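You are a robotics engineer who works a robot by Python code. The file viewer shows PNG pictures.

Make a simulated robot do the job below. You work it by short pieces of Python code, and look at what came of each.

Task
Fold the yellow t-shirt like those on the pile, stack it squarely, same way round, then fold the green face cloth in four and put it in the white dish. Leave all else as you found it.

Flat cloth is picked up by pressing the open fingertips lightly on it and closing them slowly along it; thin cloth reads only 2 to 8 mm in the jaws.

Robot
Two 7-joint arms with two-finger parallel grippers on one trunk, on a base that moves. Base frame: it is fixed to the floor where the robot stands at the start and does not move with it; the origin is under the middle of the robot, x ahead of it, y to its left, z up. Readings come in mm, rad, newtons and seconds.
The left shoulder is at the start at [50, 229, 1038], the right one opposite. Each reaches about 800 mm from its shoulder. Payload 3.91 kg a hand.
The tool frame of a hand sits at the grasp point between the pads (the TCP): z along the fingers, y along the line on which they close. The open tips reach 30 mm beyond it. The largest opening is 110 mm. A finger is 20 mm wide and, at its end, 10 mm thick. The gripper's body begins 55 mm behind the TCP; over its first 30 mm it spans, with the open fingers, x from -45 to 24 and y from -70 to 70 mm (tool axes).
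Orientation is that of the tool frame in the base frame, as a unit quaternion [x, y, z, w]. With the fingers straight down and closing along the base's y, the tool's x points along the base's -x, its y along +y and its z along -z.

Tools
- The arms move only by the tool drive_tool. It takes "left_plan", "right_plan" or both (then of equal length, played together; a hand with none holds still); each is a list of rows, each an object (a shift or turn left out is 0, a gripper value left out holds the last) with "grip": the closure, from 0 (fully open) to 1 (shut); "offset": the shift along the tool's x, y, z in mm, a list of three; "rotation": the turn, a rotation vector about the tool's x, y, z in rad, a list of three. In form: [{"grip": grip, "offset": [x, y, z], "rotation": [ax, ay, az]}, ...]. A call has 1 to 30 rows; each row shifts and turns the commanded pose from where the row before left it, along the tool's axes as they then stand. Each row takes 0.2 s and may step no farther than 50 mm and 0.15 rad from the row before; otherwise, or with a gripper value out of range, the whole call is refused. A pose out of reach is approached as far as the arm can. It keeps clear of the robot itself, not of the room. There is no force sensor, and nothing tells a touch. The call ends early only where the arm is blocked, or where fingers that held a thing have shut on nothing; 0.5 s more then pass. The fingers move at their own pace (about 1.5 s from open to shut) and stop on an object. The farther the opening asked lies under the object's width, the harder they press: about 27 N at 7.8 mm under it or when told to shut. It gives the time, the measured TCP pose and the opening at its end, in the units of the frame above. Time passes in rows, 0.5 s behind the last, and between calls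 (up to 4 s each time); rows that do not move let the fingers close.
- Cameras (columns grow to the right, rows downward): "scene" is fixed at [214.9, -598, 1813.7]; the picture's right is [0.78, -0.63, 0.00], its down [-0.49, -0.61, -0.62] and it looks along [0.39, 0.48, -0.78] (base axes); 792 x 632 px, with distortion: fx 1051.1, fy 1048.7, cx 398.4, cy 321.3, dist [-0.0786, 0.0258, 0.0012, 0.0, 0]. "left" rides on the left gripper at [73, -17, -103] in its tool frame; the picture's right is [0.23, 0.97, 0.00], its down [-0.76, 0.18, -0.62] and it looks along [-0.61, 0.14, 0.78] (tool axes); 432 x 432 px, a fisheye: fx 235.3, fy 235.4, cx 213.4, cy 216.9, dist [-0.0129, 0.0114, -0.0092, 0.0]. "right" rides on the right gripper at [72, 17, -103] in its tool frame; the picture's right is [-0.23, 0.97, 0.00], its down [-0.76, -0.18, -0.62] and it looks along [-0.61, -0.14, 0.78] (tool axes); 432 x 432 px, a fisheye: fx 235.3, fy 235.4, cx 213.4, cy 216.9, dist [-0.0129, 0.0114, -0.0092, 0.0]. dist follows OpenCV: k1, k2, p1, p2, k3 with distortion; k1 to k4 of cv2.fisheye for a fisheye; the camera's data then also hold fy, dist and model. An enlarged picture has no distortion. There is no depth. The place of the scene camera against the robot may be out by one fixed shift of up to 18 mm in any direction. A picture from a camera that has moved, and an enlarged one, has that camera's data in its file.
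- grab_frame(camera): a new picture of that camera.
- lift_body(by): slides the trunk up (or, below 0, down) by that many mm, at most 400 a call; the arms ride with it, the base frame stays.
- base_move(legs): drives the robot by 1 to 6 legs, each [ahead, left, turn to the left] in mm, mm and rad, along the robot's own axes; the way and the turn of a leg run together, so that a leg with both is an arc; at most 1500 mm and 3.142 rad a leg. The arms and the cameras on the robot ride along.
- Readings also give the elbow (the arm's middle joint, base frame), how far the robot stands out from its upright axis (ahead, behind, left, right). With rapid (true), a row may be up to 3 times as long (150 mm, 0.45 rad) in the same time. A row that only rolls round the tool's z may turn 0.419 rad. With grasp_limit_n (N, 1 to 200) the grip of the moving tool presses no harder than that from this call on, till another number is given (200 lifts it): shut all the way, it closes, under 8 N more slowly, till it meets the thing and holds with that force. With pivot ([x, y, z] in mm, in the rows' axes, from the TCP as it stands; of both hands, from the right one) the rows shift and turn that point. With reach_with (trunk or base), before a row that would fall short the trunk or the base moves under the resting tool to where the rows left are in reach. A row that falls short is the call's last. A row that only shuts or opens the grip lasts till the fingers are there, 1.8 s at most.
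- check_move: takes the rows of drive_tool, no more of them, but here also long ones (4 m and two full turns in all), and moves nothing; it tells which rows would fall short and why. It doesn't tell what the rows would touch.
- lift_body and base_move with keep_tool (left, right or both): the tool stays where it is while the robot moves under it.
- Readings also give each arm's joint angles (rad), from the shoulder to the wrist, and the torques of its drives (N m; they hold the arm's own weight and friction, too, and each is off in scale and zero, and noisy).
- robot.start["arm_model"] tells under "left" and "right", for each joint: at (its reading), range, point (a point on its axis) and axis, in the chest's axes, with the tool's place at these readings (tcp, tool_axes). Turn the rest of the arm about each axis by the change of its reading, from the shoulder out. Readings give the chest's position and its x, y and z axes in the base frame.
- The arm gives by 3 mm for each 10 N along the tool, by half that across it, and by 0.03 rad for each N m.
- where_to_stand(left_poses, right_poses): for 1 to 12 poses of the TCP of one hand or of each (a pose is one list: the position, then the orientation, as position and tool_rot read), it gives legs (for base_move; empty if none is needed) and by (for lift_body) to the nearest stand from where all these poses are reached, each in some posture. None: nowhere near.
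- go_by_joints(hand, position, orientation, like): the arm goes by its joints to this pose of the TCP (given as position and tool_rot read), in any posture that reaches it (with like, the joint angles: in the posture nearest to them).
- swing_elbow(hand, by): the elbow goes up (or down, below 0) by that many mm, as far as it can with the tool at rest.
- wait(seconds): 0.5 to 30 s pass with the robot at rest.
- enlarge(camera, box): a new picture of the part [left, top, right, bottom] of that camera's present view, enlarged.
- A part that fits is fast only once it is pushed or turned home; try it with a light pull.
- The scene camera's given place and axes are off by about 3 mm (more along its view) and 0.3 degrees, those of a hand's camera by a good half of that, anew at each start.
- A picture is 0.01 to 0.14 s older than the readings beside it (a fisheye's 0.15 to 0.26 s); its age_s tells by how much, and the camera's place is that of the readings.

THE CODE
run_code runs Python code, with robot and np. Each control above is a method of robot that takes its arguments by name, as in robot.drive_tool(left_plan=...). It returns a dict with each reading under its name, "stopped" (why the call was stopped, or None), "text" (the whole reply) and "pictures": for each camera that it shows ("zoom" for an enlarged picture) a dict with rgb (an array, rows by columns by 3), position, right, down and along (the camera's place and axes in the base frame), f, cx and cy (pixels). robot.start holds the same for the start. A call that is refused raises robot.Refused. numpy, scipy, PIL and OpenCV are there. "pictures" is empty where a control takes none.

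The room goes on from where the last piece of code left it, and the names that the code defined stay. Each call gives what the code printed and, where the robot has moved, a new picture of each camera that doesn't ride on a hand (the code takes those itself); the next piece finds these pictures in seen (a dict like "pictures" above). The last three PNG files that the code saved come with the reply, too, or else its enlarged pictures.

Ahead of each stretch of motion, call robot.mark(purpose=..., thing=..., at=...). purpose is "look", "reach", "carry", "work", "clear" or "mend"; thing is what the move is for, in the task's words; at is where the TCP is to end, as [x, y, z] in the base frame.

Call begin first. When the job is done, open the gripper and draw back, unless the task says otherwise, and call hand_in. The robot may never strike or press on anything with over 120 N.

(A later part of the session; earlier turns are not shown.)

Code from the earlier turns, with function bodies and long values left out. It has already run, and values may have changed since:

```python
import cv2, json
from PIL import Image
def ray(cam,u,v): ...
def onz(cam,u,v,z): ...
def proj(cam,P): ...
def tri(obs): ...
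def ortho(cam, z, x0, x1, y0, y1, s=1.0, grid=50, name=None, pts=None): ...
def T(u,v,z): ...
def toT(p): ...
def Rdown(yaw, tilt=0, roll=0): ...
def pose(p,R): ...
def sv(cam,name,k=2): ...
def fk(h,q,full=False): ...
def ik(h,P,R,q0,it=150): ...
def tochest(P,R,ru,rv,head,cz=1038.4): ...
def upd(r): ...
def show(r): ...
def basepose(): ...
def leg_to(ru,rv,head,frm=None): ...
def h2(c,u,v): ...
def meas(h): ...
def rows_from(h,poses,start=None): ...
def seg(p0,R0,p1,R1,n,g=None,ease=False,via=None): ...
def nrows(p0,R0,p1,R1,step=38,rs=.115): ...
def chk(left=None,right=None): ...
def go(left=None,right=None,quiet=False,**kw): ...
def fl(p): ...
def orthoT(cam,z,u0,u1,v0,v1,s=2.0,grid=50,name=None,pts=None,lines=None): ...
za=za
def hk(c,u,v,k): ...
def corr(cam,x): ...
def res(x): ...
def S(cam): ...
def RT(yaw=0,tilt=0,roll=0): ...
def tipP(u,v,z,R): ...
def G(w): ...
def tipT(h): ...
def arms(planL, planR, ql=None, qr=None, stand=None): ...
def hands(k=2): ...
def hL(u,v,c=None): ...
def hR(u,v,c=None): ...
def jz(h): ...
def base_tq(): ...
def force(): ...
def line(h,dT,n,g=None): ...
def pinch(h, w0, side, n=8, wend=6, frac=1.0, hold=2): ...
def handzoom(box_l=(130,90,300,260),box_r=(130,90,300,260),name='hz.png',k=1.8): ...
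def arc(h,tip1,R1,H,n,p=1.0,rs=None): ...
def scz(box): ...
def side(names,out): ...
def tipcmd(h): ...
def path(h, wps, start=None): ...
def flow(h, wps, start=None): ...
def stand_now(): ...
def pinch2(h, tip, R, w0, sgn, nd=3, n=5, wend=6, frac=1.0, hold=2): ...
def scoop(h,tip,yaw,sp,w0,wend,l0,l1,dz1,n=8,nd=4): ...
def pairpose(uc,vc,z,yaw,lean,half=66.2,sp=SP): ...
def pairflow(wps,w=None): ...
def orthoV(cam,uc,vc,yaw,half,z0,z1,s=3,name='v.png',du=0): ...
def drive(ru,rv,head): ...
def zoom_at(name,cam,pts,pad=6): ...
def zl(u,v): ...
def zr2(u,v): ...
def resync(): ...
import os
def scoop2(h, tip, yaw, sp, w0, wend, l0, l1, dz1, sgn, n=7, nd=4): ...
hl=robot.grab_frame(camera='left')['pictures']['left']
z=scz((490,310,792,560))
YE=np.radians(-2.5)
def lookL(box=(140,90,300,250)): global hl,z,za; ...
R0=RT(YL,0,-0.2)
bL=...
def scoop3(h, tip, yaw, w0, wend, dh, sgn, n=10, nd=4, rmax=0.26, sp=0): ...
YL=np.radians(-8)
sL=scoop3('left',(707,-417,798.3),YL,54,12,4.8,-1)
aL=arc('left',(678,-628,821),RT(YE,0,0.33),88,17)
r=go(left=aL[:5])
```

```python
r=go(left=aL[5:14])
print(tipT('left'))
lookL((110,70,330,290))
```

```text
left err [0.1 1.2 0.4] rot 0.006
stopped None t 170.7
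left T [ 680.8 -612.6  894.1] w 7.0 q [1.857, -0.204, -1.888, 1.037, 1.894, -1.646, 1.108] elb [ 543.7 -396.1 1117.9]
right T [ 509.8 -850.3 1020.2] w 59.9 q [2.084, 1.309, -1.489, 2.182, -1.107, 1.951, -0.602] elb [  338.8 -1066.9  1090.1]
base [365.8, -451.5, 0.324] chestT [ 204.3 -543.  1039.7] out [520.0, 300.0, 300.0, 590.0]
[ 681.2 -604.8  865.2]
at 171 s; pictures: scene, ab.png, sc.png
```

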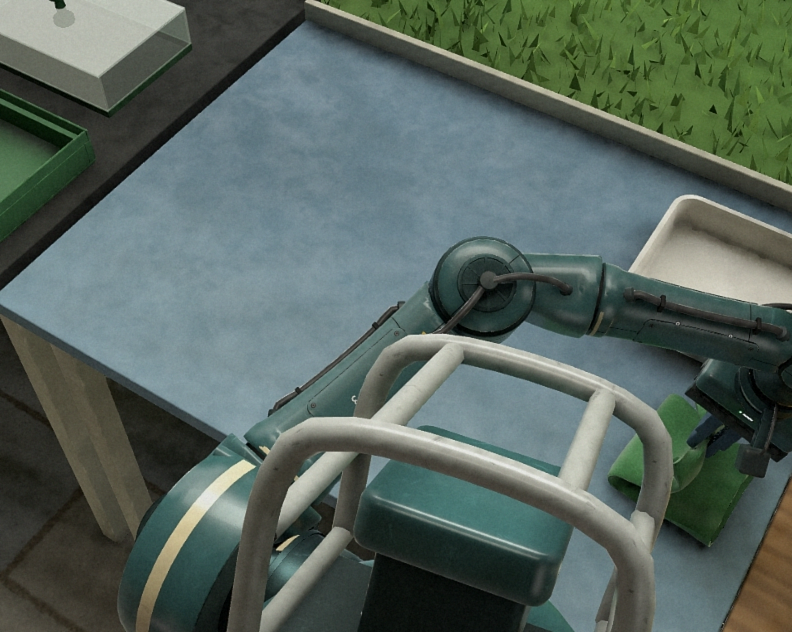

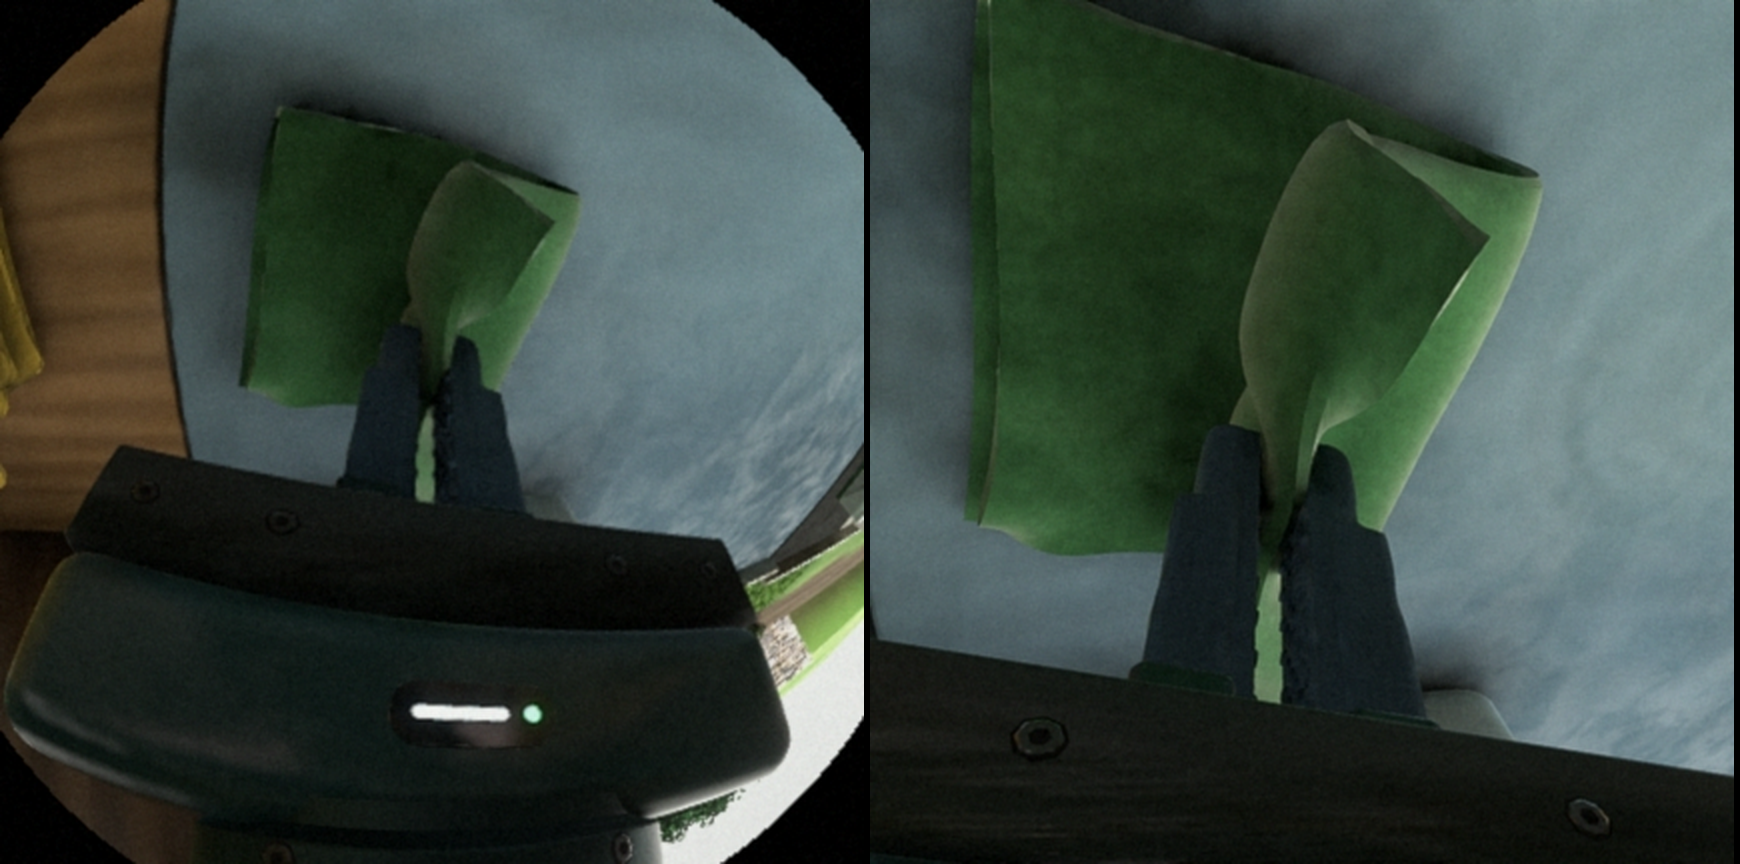

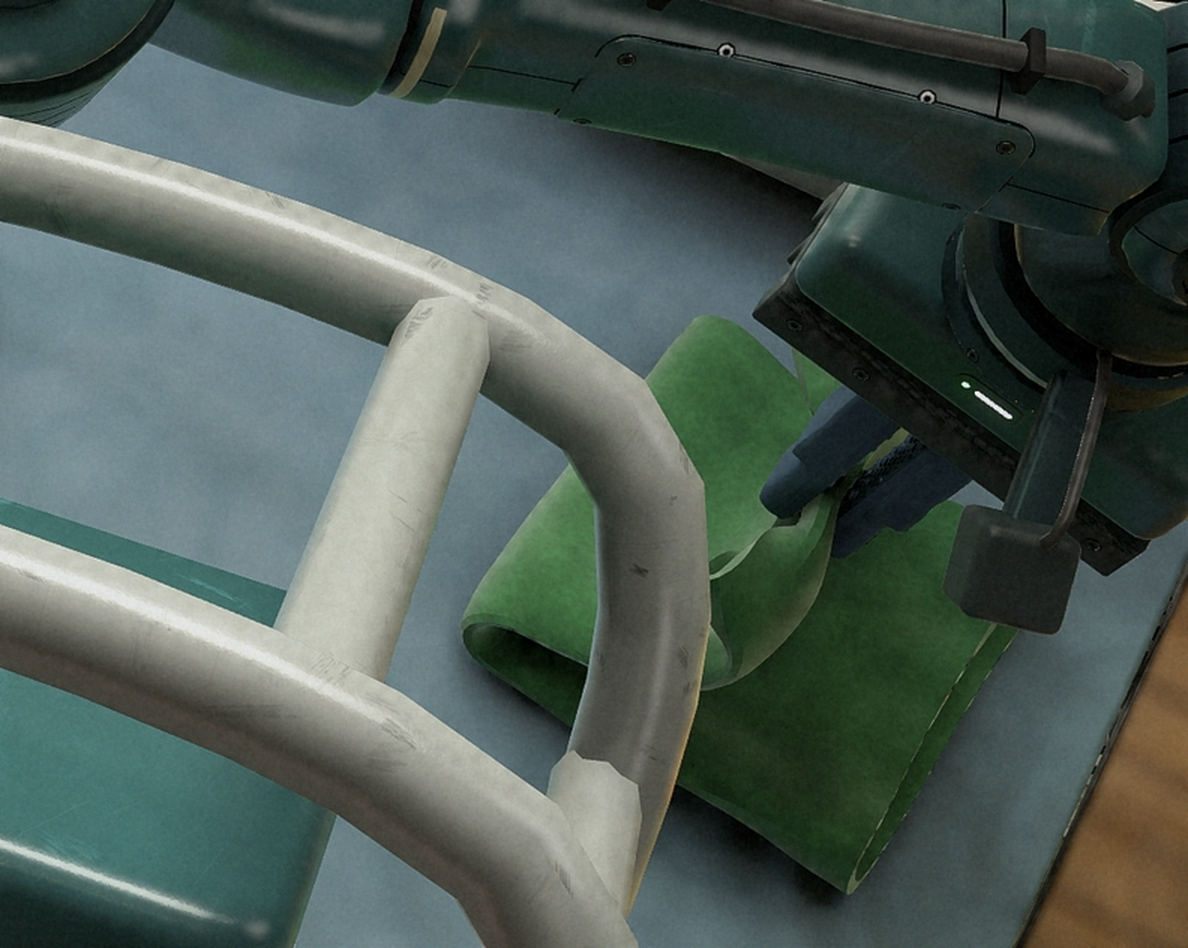

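```python
best=None
for rl in (0.55,0.5,0.45,0.4):
    RE=RT(YE,0,rl)
    eL=flow('left',[(2,(679,-622,843),RT(YE,0,(rl+0.27)/2+0.02),None),(4,(678,-630,822),RE,None)])
    ext=eL+path('left',[((677,-650,835),RT(YE,0,rl-0.12),None,3)],start=eL[-1][:2])
    r=chk(left=ext)
    if 'every row' in r['text']: best=rl; break
print(best)
```

```text
left_plan 7 max step 16.5 0.084
left hand would fall short: row 3, 4 (row 3: joint 2 at its end (1 is at the shoulder); short by 6.0 mm and 0.035 rad; no clear posture reaches the last pose from here; it does with the base 100.0 mm ahead and 0.0 to the left; it does with the tool turned by [-0.244, -0.07, 0.0] rad about the base axes; with reach_with the robot looks for a place from which the rows are in reach)
left_plan 7 max step 16.2 0.072
left hand would fall short: row 4 (row 4: joint 2 at its end (1 is at the shoulder); short by 12.0 mm and 0.052 rad; no clear posture reaches the last pose from here; it does with the base 100.0 mm ahead and 0.0 to the left; it does with the tool turned by [-0.244, -0.07, 0.0] rad about the base axes; with reach_with the robot looks for a place from which the rows are in reach)
left_plan 7 max step 15.8 0.059
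left hand would fall short: row 4 (row 4: joint 2 at its end (1 is at the shoulder); short by 6.0 mm and 0.017 rad; another posture of the arm reaches the last pose; with reach_with the robot looks for a place from which the rows are in reach)
left_plan 7 max step 15.5 0.047
every row is in reach
0.4
at 171 s; pictures: scene
```

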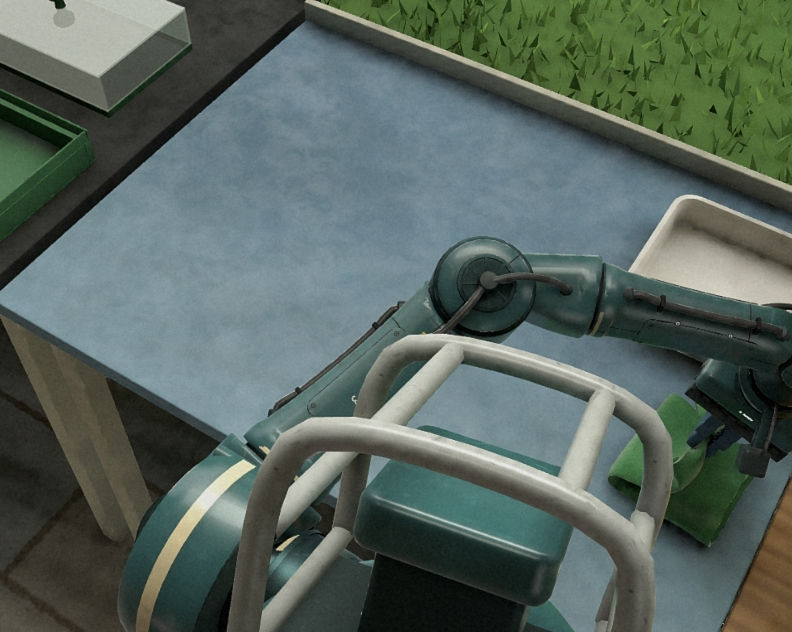

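```python
RE=RT(YE,0,0.4)
eL=flow('left',[(2,(679,-622,843),RT(YE,0,0.355),None),(4,(678,-630,822),RE,None)])
r=go(left=eL)
print(tipT('left'))
lookL((110,50,330,270))
orthoT(hl,810,560,820,-740,-460,s=3,grid=20,name='o.png');
```

```text
left err [-0.6  1.   0. ] rot 0.003
stopped None t 172.0
left T [ 676.9 -640.7  849.6] w 7.0 q [1.716, -0.405, -1.922, 0.78, 1.777, -1.742, 1.086] elb [ 530.5 -454.1 1071.9]
right T [ 509.8 -850.3 1020.2] w 59.9 q [2.086, 1.307, -1.487, 2.18, -1.105, 1.953, -0.6] elb [  338.8 -1067.   1089.1]
base [365.8, -451.5, 0.324] chestT [ 204.3 -543.  1038.4] out [520.0, 300.0, 300.0, 590.0]
[ 677.3 -629.1  822. ]
at 172 s; pictures: scene, ab.png, sc.png, o.png
```

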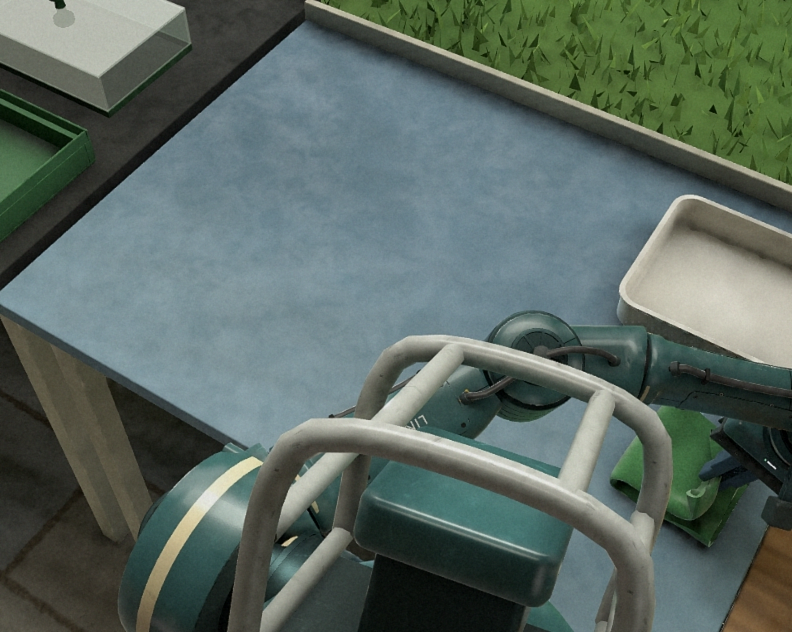

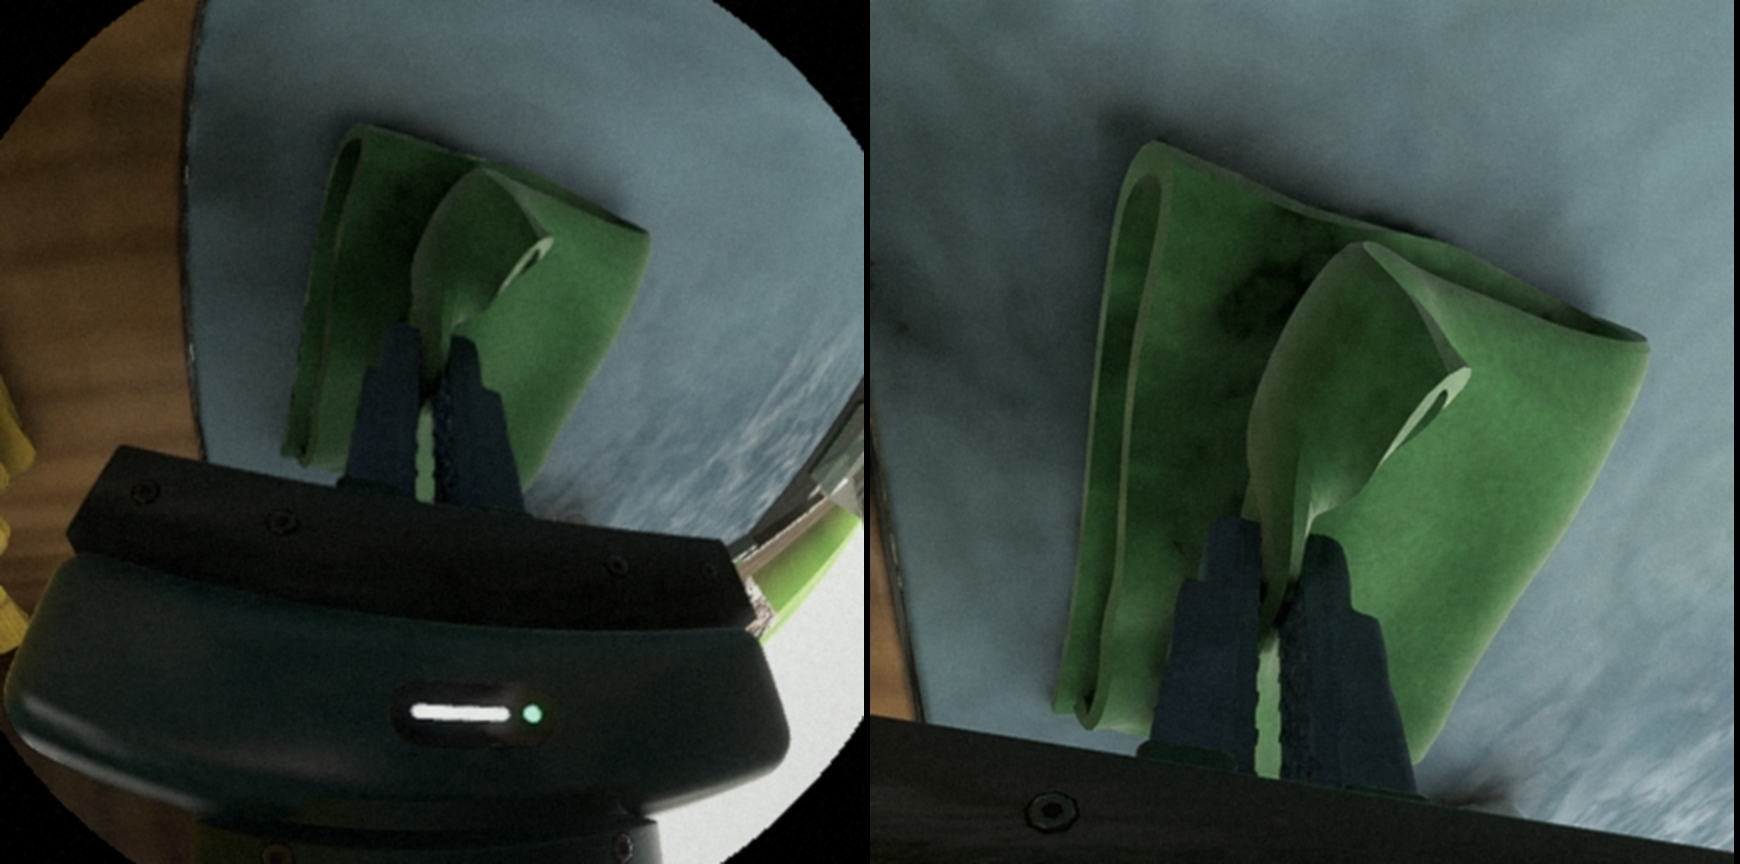

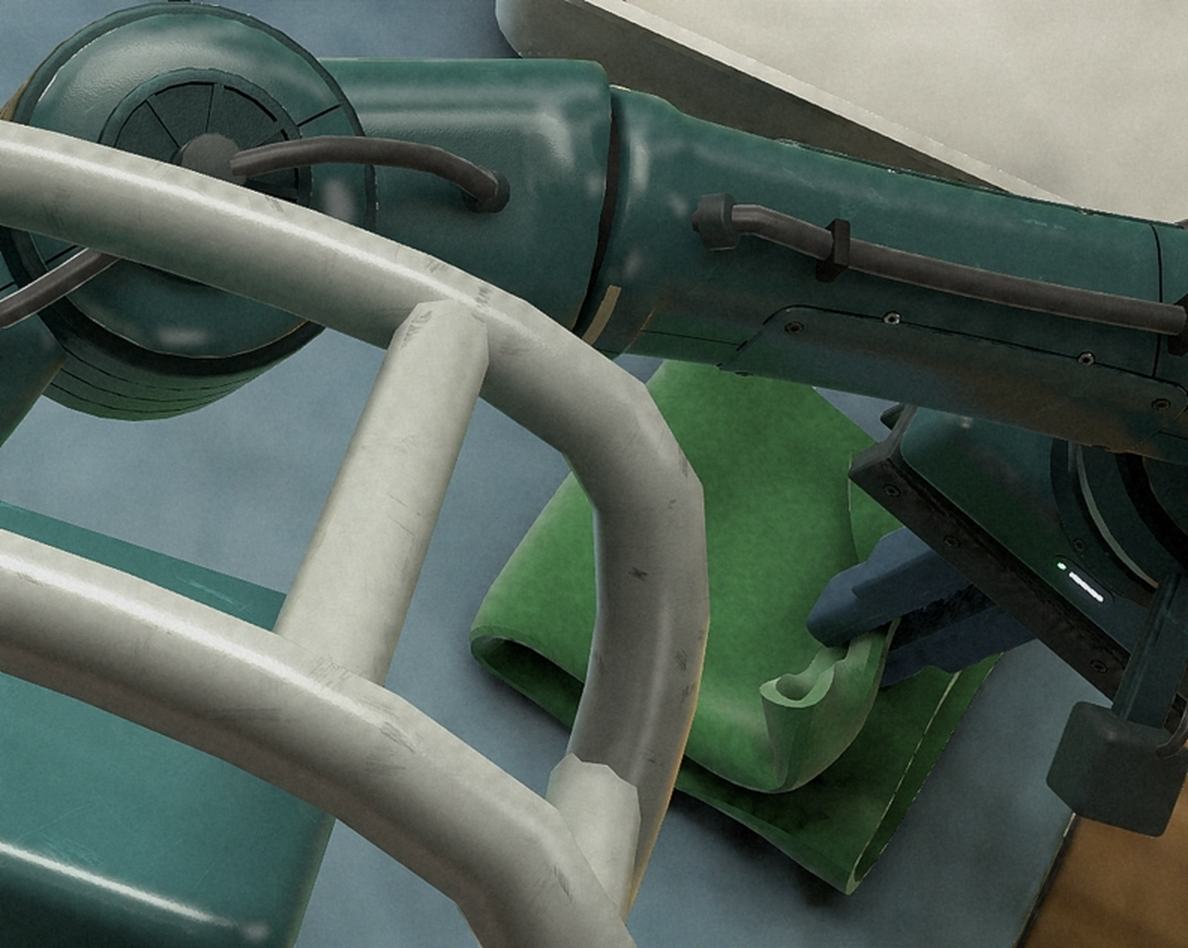

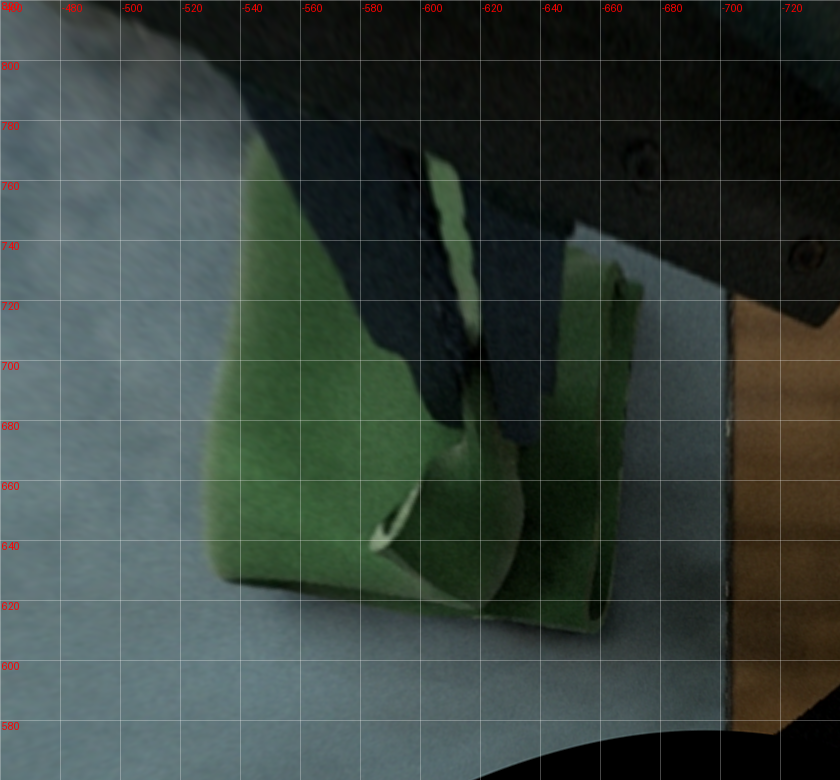

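```python
for nm,(a,b),zz in (('foldN',(472,640),812),('foldM',(565,480),818),('foldF',(662,364),820),('nearR',(850,892),804),('midR',(955,735),802)):
    print(nm,toT(onz(*hk(z,a,b,1.5),zz)).round(1))
p,e=tri([hk(z,785,703,1.5),hk(za,1465-870,372,2)]); print('corner',toT(p).round(1),e)
p,e=tri([hk(z,780,790,1.5),hk(za,1362-870,243,2)]); print('bend',toT(p).round(1),e)
p,e=tri([hk(z,472,640,1.5),hk(za,1647-870,345,2)]); print('fold',toT(p).round(1),e)
p,e=tri([hk(z,850,888,1.5),hk(za,1150-870,145,2)]); print('nearR',toT(p).round(1),e)
oL=flow('left',[(1,(678,-633,823),RT(YE,0,0.38),14),(2,(678,-637,825),RT(YE,0,0.35),22),(3,(678,-642,828),RT(YE,0,0.31),30),(5,(677,-660,836),RT(YE,0,0.22),36),(7,(677,-668,856),RT(YE,0,0.15),44),(10,(680,-640,915),RT(YE,0,0.0),54)])
r=chk(left=oL)
```

```text
foldN [ 620.3 -539.3  812. ]
foldM [ 680.6 -540.5  818. ]
foldF [ 732.6 -548.7  820. ]
nearR [ 607.9 -662.   804. ]
midR [ 671.5 -669.3  802. ]
corner [ 623.7 -624.3  855.6] [1.9, 1.9]
bend [ 613.1 -632.2  831.2] [2.4, 2.4]
fold [ 624.3 -538.1  811.8] [3.4, 3.4]
nearR [ 608.6 -659.5  807.1] [2.3, 2.3]
left_plan 10 max step 29.0 0.05
every row is in reach
at 172 s; pictures: scene
```

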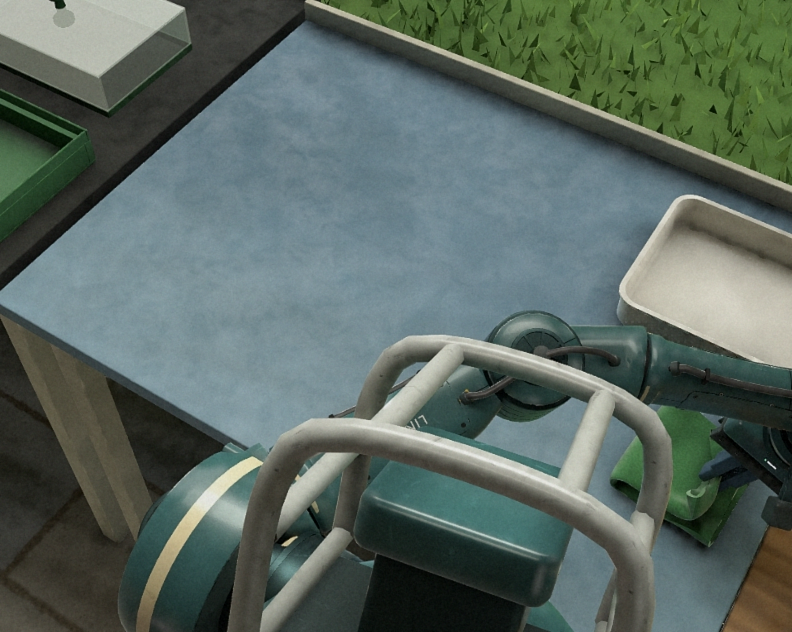

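```python
oL=flow('left',[(1,(678,-633,823),RT(YE,0,0.38),14),(2,(678,-637,825),RT(YE,0,0.35),22),(3,(678,-642,828),RT(YE,0,0.31),30),(5,(677,-660,836),RT(YE,0,0.22),36),(7,(677,-670,854),RT(YE,0,0.15),44),(9,(678,-660,888),RT(YE,0,0.08),54),(13,(684,-560,910),RT(np.radians(-5),0,-0.05),60)])
r=chk(left=oL); assert 'every row' in r['text']
robot.mark(purpose='clear',thing='green face cloth',at=fl(oL[-1][0]))
r=go(left=oL)
lookL((60,40,280,260))
orthoT(hl,815,560,820,-740,-460,s=3,grid=20,name='o.png');
```

```text
left_plan 13 max step 36.8 0.045
every row is in reach
left err [0.  1.  0.1] rot 0.005
stopped None t 175.0
left T [ 684.1 -557.5  940.1] w 59.9 q [1.852, 0.183, -1.674, 1.368, 1.876, -1.532, 1.084] elb [ 551.7 -278.5 1121.9]
right T [ 509.7 -850.5 1020.2] w 59.9 q [2.086, 1.309, -1.487, 2.18, -1.105, 1.953, -0.6] elb [  338.8 -1067.   1089.1]
base [365.8, -451.5, 0.324] chestT [ 204.3 -543.2 1038.6] out [520.0, 300.0, 330.0, 590.0]
at 175 s; pictures: scene, ab.png, sc.png, o.png
```

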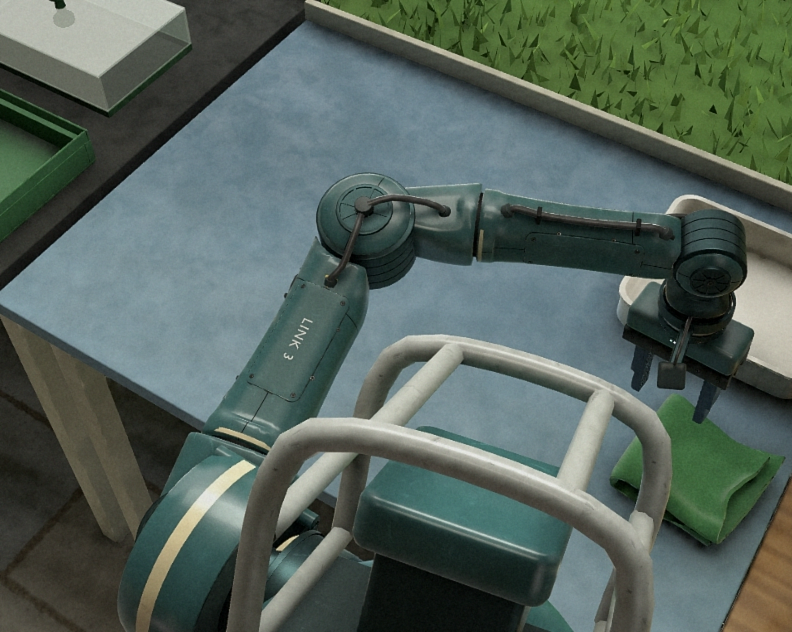

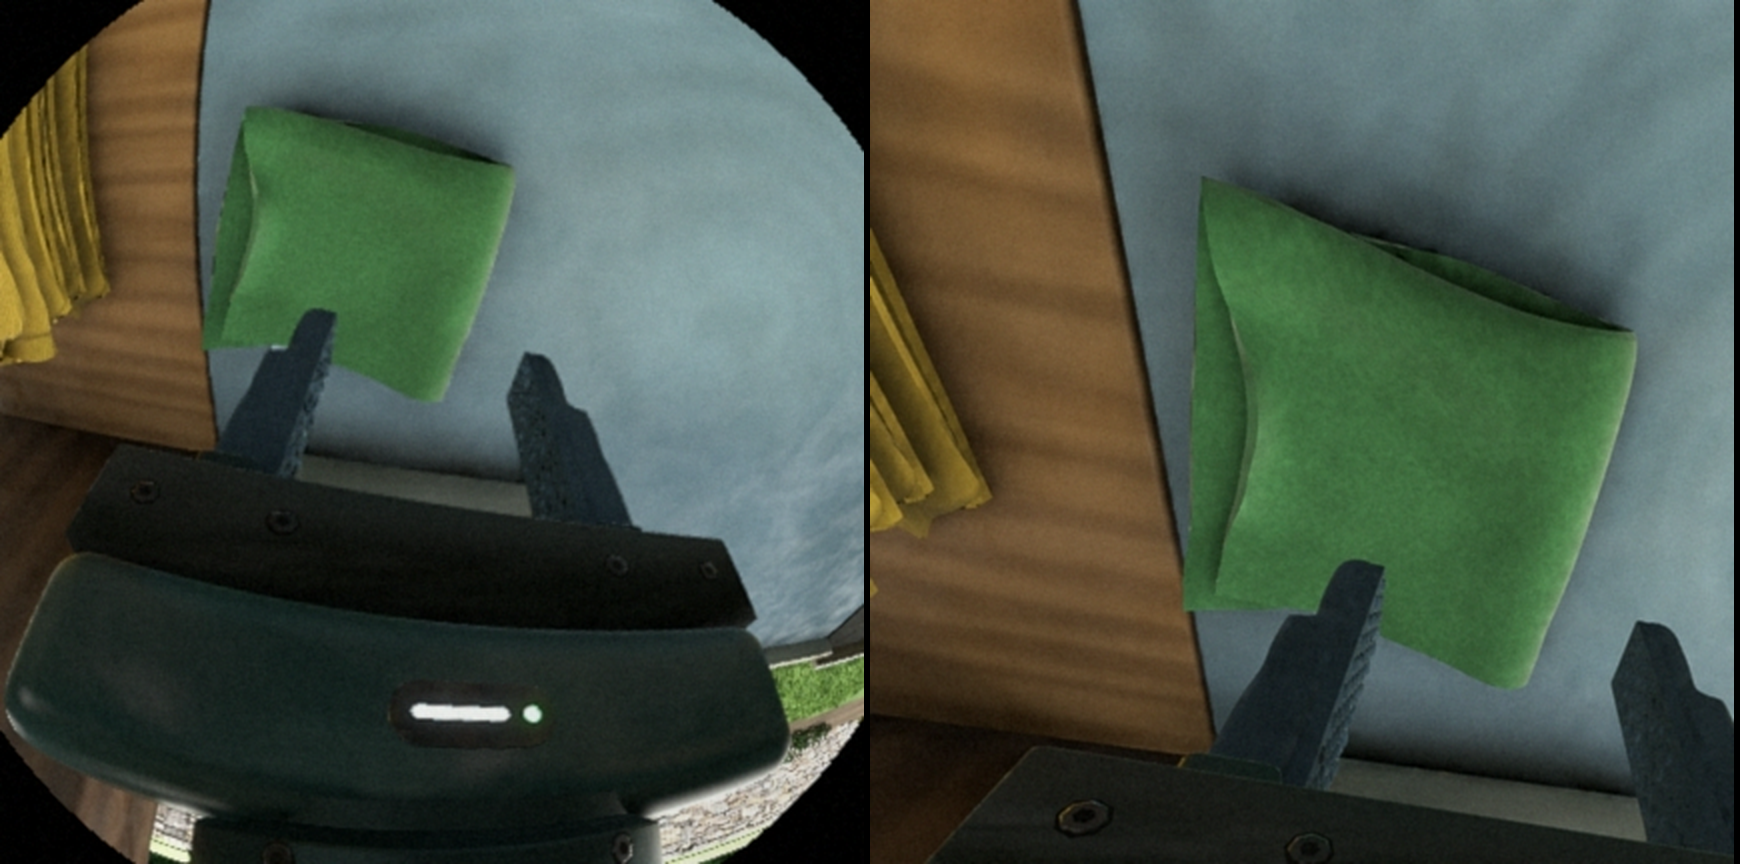

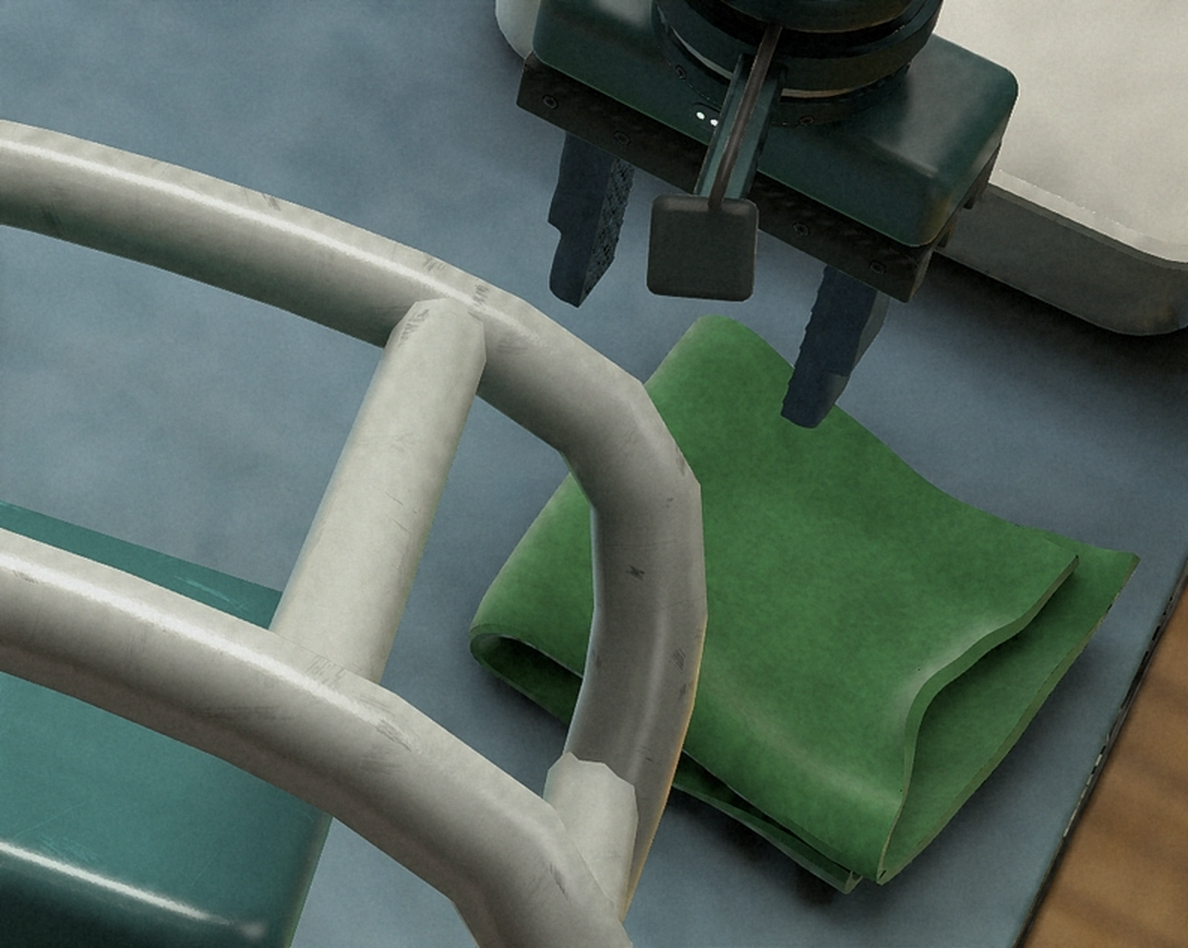

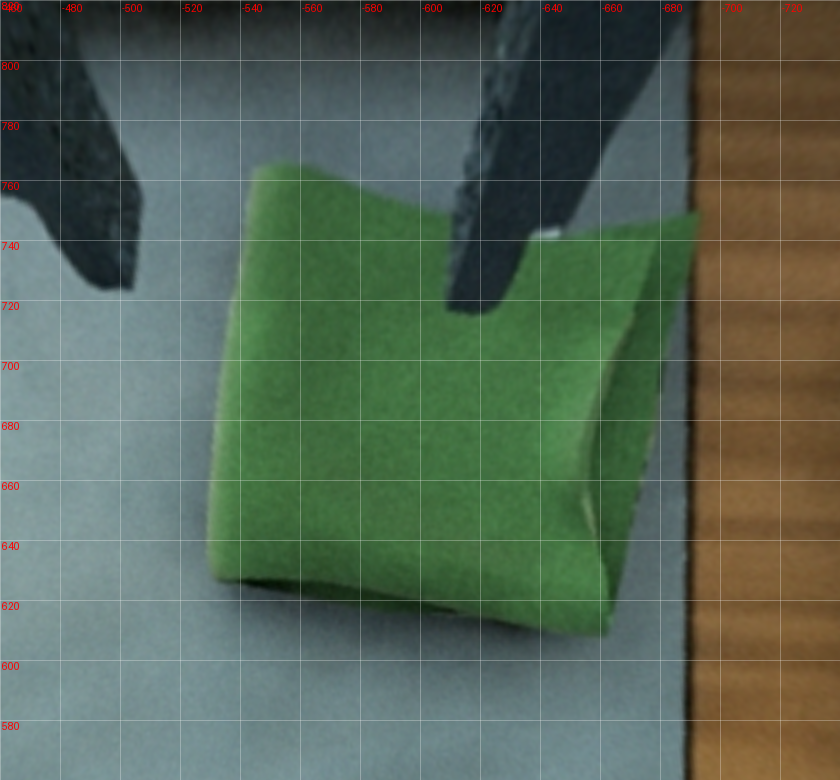

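```python
import glob,time
print(sorted([(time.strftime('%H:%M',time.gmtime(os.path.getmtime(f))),f) for f in glob.glob('*.png')])[-70:])
print(robot.start['text'][:1500])
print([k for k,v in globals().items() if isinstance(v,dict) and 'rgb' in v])
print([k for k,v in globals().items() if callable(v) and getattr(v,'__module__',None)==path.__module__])
for j in robot.start['arm_model']['left'].items() if isinstance(robot.start['arm_model']['left'],dict) else []: print(j)
```

```text
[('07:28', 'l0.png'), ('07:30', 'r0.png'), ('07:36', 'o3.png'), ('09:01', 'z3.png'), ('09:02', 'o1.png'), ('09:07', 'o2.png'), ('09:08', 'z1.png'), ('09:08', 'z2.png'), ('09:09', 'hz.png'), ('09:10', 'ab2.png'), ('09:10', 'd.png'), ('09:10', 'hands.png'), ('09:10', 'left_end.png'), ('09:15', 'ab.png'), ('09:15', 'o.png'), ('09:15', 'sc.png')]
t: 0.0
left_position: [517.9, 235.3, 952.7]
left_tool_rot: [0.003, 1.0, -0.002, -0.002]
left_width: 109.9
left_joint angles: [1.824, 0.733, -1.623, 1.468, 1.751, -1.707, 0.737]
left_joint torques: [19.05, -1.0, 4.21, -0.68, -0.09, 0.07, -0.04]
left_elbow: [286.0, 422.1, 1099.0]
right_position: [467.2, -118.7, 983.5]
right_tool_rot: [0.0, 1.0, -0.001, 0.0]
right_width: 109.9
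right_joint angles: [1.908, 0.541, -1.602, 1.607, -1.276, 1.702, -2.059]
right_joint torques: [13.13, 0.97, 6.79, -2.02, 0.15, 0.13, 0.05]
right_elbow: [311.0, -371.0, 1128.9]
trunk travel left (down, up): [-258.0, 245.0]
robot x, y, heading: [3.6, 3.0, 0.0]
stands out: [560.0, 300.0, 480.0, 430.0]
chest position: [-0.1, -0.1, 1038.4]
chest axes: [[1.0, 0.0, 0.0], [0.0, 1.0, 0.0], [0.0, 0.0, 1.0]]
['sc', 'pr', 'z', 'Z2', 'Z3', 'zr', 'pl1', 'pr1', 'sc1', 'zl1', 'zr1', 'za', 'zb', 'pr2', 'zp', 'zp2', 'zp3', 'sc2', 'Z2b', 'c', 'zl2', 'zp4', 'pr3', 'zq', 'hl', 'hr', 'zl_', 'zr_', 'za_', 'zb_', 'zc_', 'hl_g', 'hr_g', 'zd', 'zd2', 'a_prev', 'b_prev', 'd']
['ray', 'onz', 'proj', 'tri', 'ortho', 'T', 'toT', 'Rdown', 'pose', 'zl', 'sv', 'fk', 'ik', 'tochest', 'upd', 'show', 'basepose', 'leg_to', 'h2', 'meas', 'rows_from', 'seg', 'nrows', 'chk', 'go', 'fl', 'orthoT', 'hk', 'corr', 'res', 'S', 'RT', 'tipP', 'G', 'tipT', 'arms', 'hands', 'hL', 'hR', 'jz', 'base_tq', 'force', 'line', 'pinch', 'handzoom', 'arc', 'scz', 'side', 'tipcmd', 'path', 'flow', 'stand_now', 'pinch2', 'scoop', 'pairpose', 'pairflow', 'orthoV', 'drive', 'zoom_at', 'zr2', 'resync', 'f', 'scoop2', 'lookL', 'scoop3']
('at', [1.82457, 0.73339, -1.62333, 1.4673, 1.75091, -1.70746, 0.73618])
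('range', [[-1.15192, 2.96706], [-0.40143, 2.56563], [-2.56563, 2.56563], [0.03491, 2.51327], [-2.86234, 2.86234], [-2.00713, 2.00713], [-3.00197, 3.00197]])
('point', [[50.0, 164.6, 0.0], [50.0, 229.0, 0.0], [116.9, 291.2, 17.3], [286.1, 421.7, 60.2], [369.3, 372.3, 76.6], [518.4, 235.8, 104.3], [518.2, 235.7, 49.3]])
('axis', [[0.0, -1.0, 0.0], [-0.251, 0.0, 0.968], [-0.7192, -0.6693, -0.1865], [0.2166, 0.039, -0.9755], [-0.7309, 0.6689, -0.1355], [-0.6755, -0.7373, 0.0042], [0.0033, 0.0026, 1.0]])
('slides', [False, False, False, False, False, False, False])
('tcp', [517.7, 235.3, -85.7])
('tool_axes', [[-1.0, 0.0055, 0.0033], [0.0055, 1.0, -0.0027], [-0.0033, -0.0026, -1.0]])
at 175 s; pictures: none, as the robot has not moved
```

```python
names=['pr','pr1','pr2','pr3','hr_g','pl1','hl_g']
rn=robot.grab_frame(camera='right')['pictures']['right']
ims=[globals()[n]['rgb'] for n in names]+[rn['rgb']]
for n in names: print(n,toT(globals()[n]['position']).round(0), toT(globals()[n]['along']).round(2))
ims=[cv2.resize(i,(500,500)) for i in ims]
Image.fromarray(np.vstack([np.hstack(ims[:4]),np.hstack(ims[4:])])).save('mont.png')
```

```text
pr [ 340. -223. 1087.] [ 0.5 -0.3 -0.8]
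pr1 [ 634. -172. 1087.] [ 0.6 -0.1 -0.8]
pr2 [ 568. -682. 1121.] [ 0.3 -0.6 -0.7]
pr3 [ 617. -552. 1106.] [ 0.4 -0.6 -0.7]
hr_g [ 758. -541. 1088.] [-0.1 -0.5 -0.9]
pl1 [ 689.  149. 1056.] [ 0.6  0.1 -0.8]
hl_g [ 702. -374. 1072.] [ 0.2 -0.6 -0.7]
at 175 s; pictures: mont.png
```

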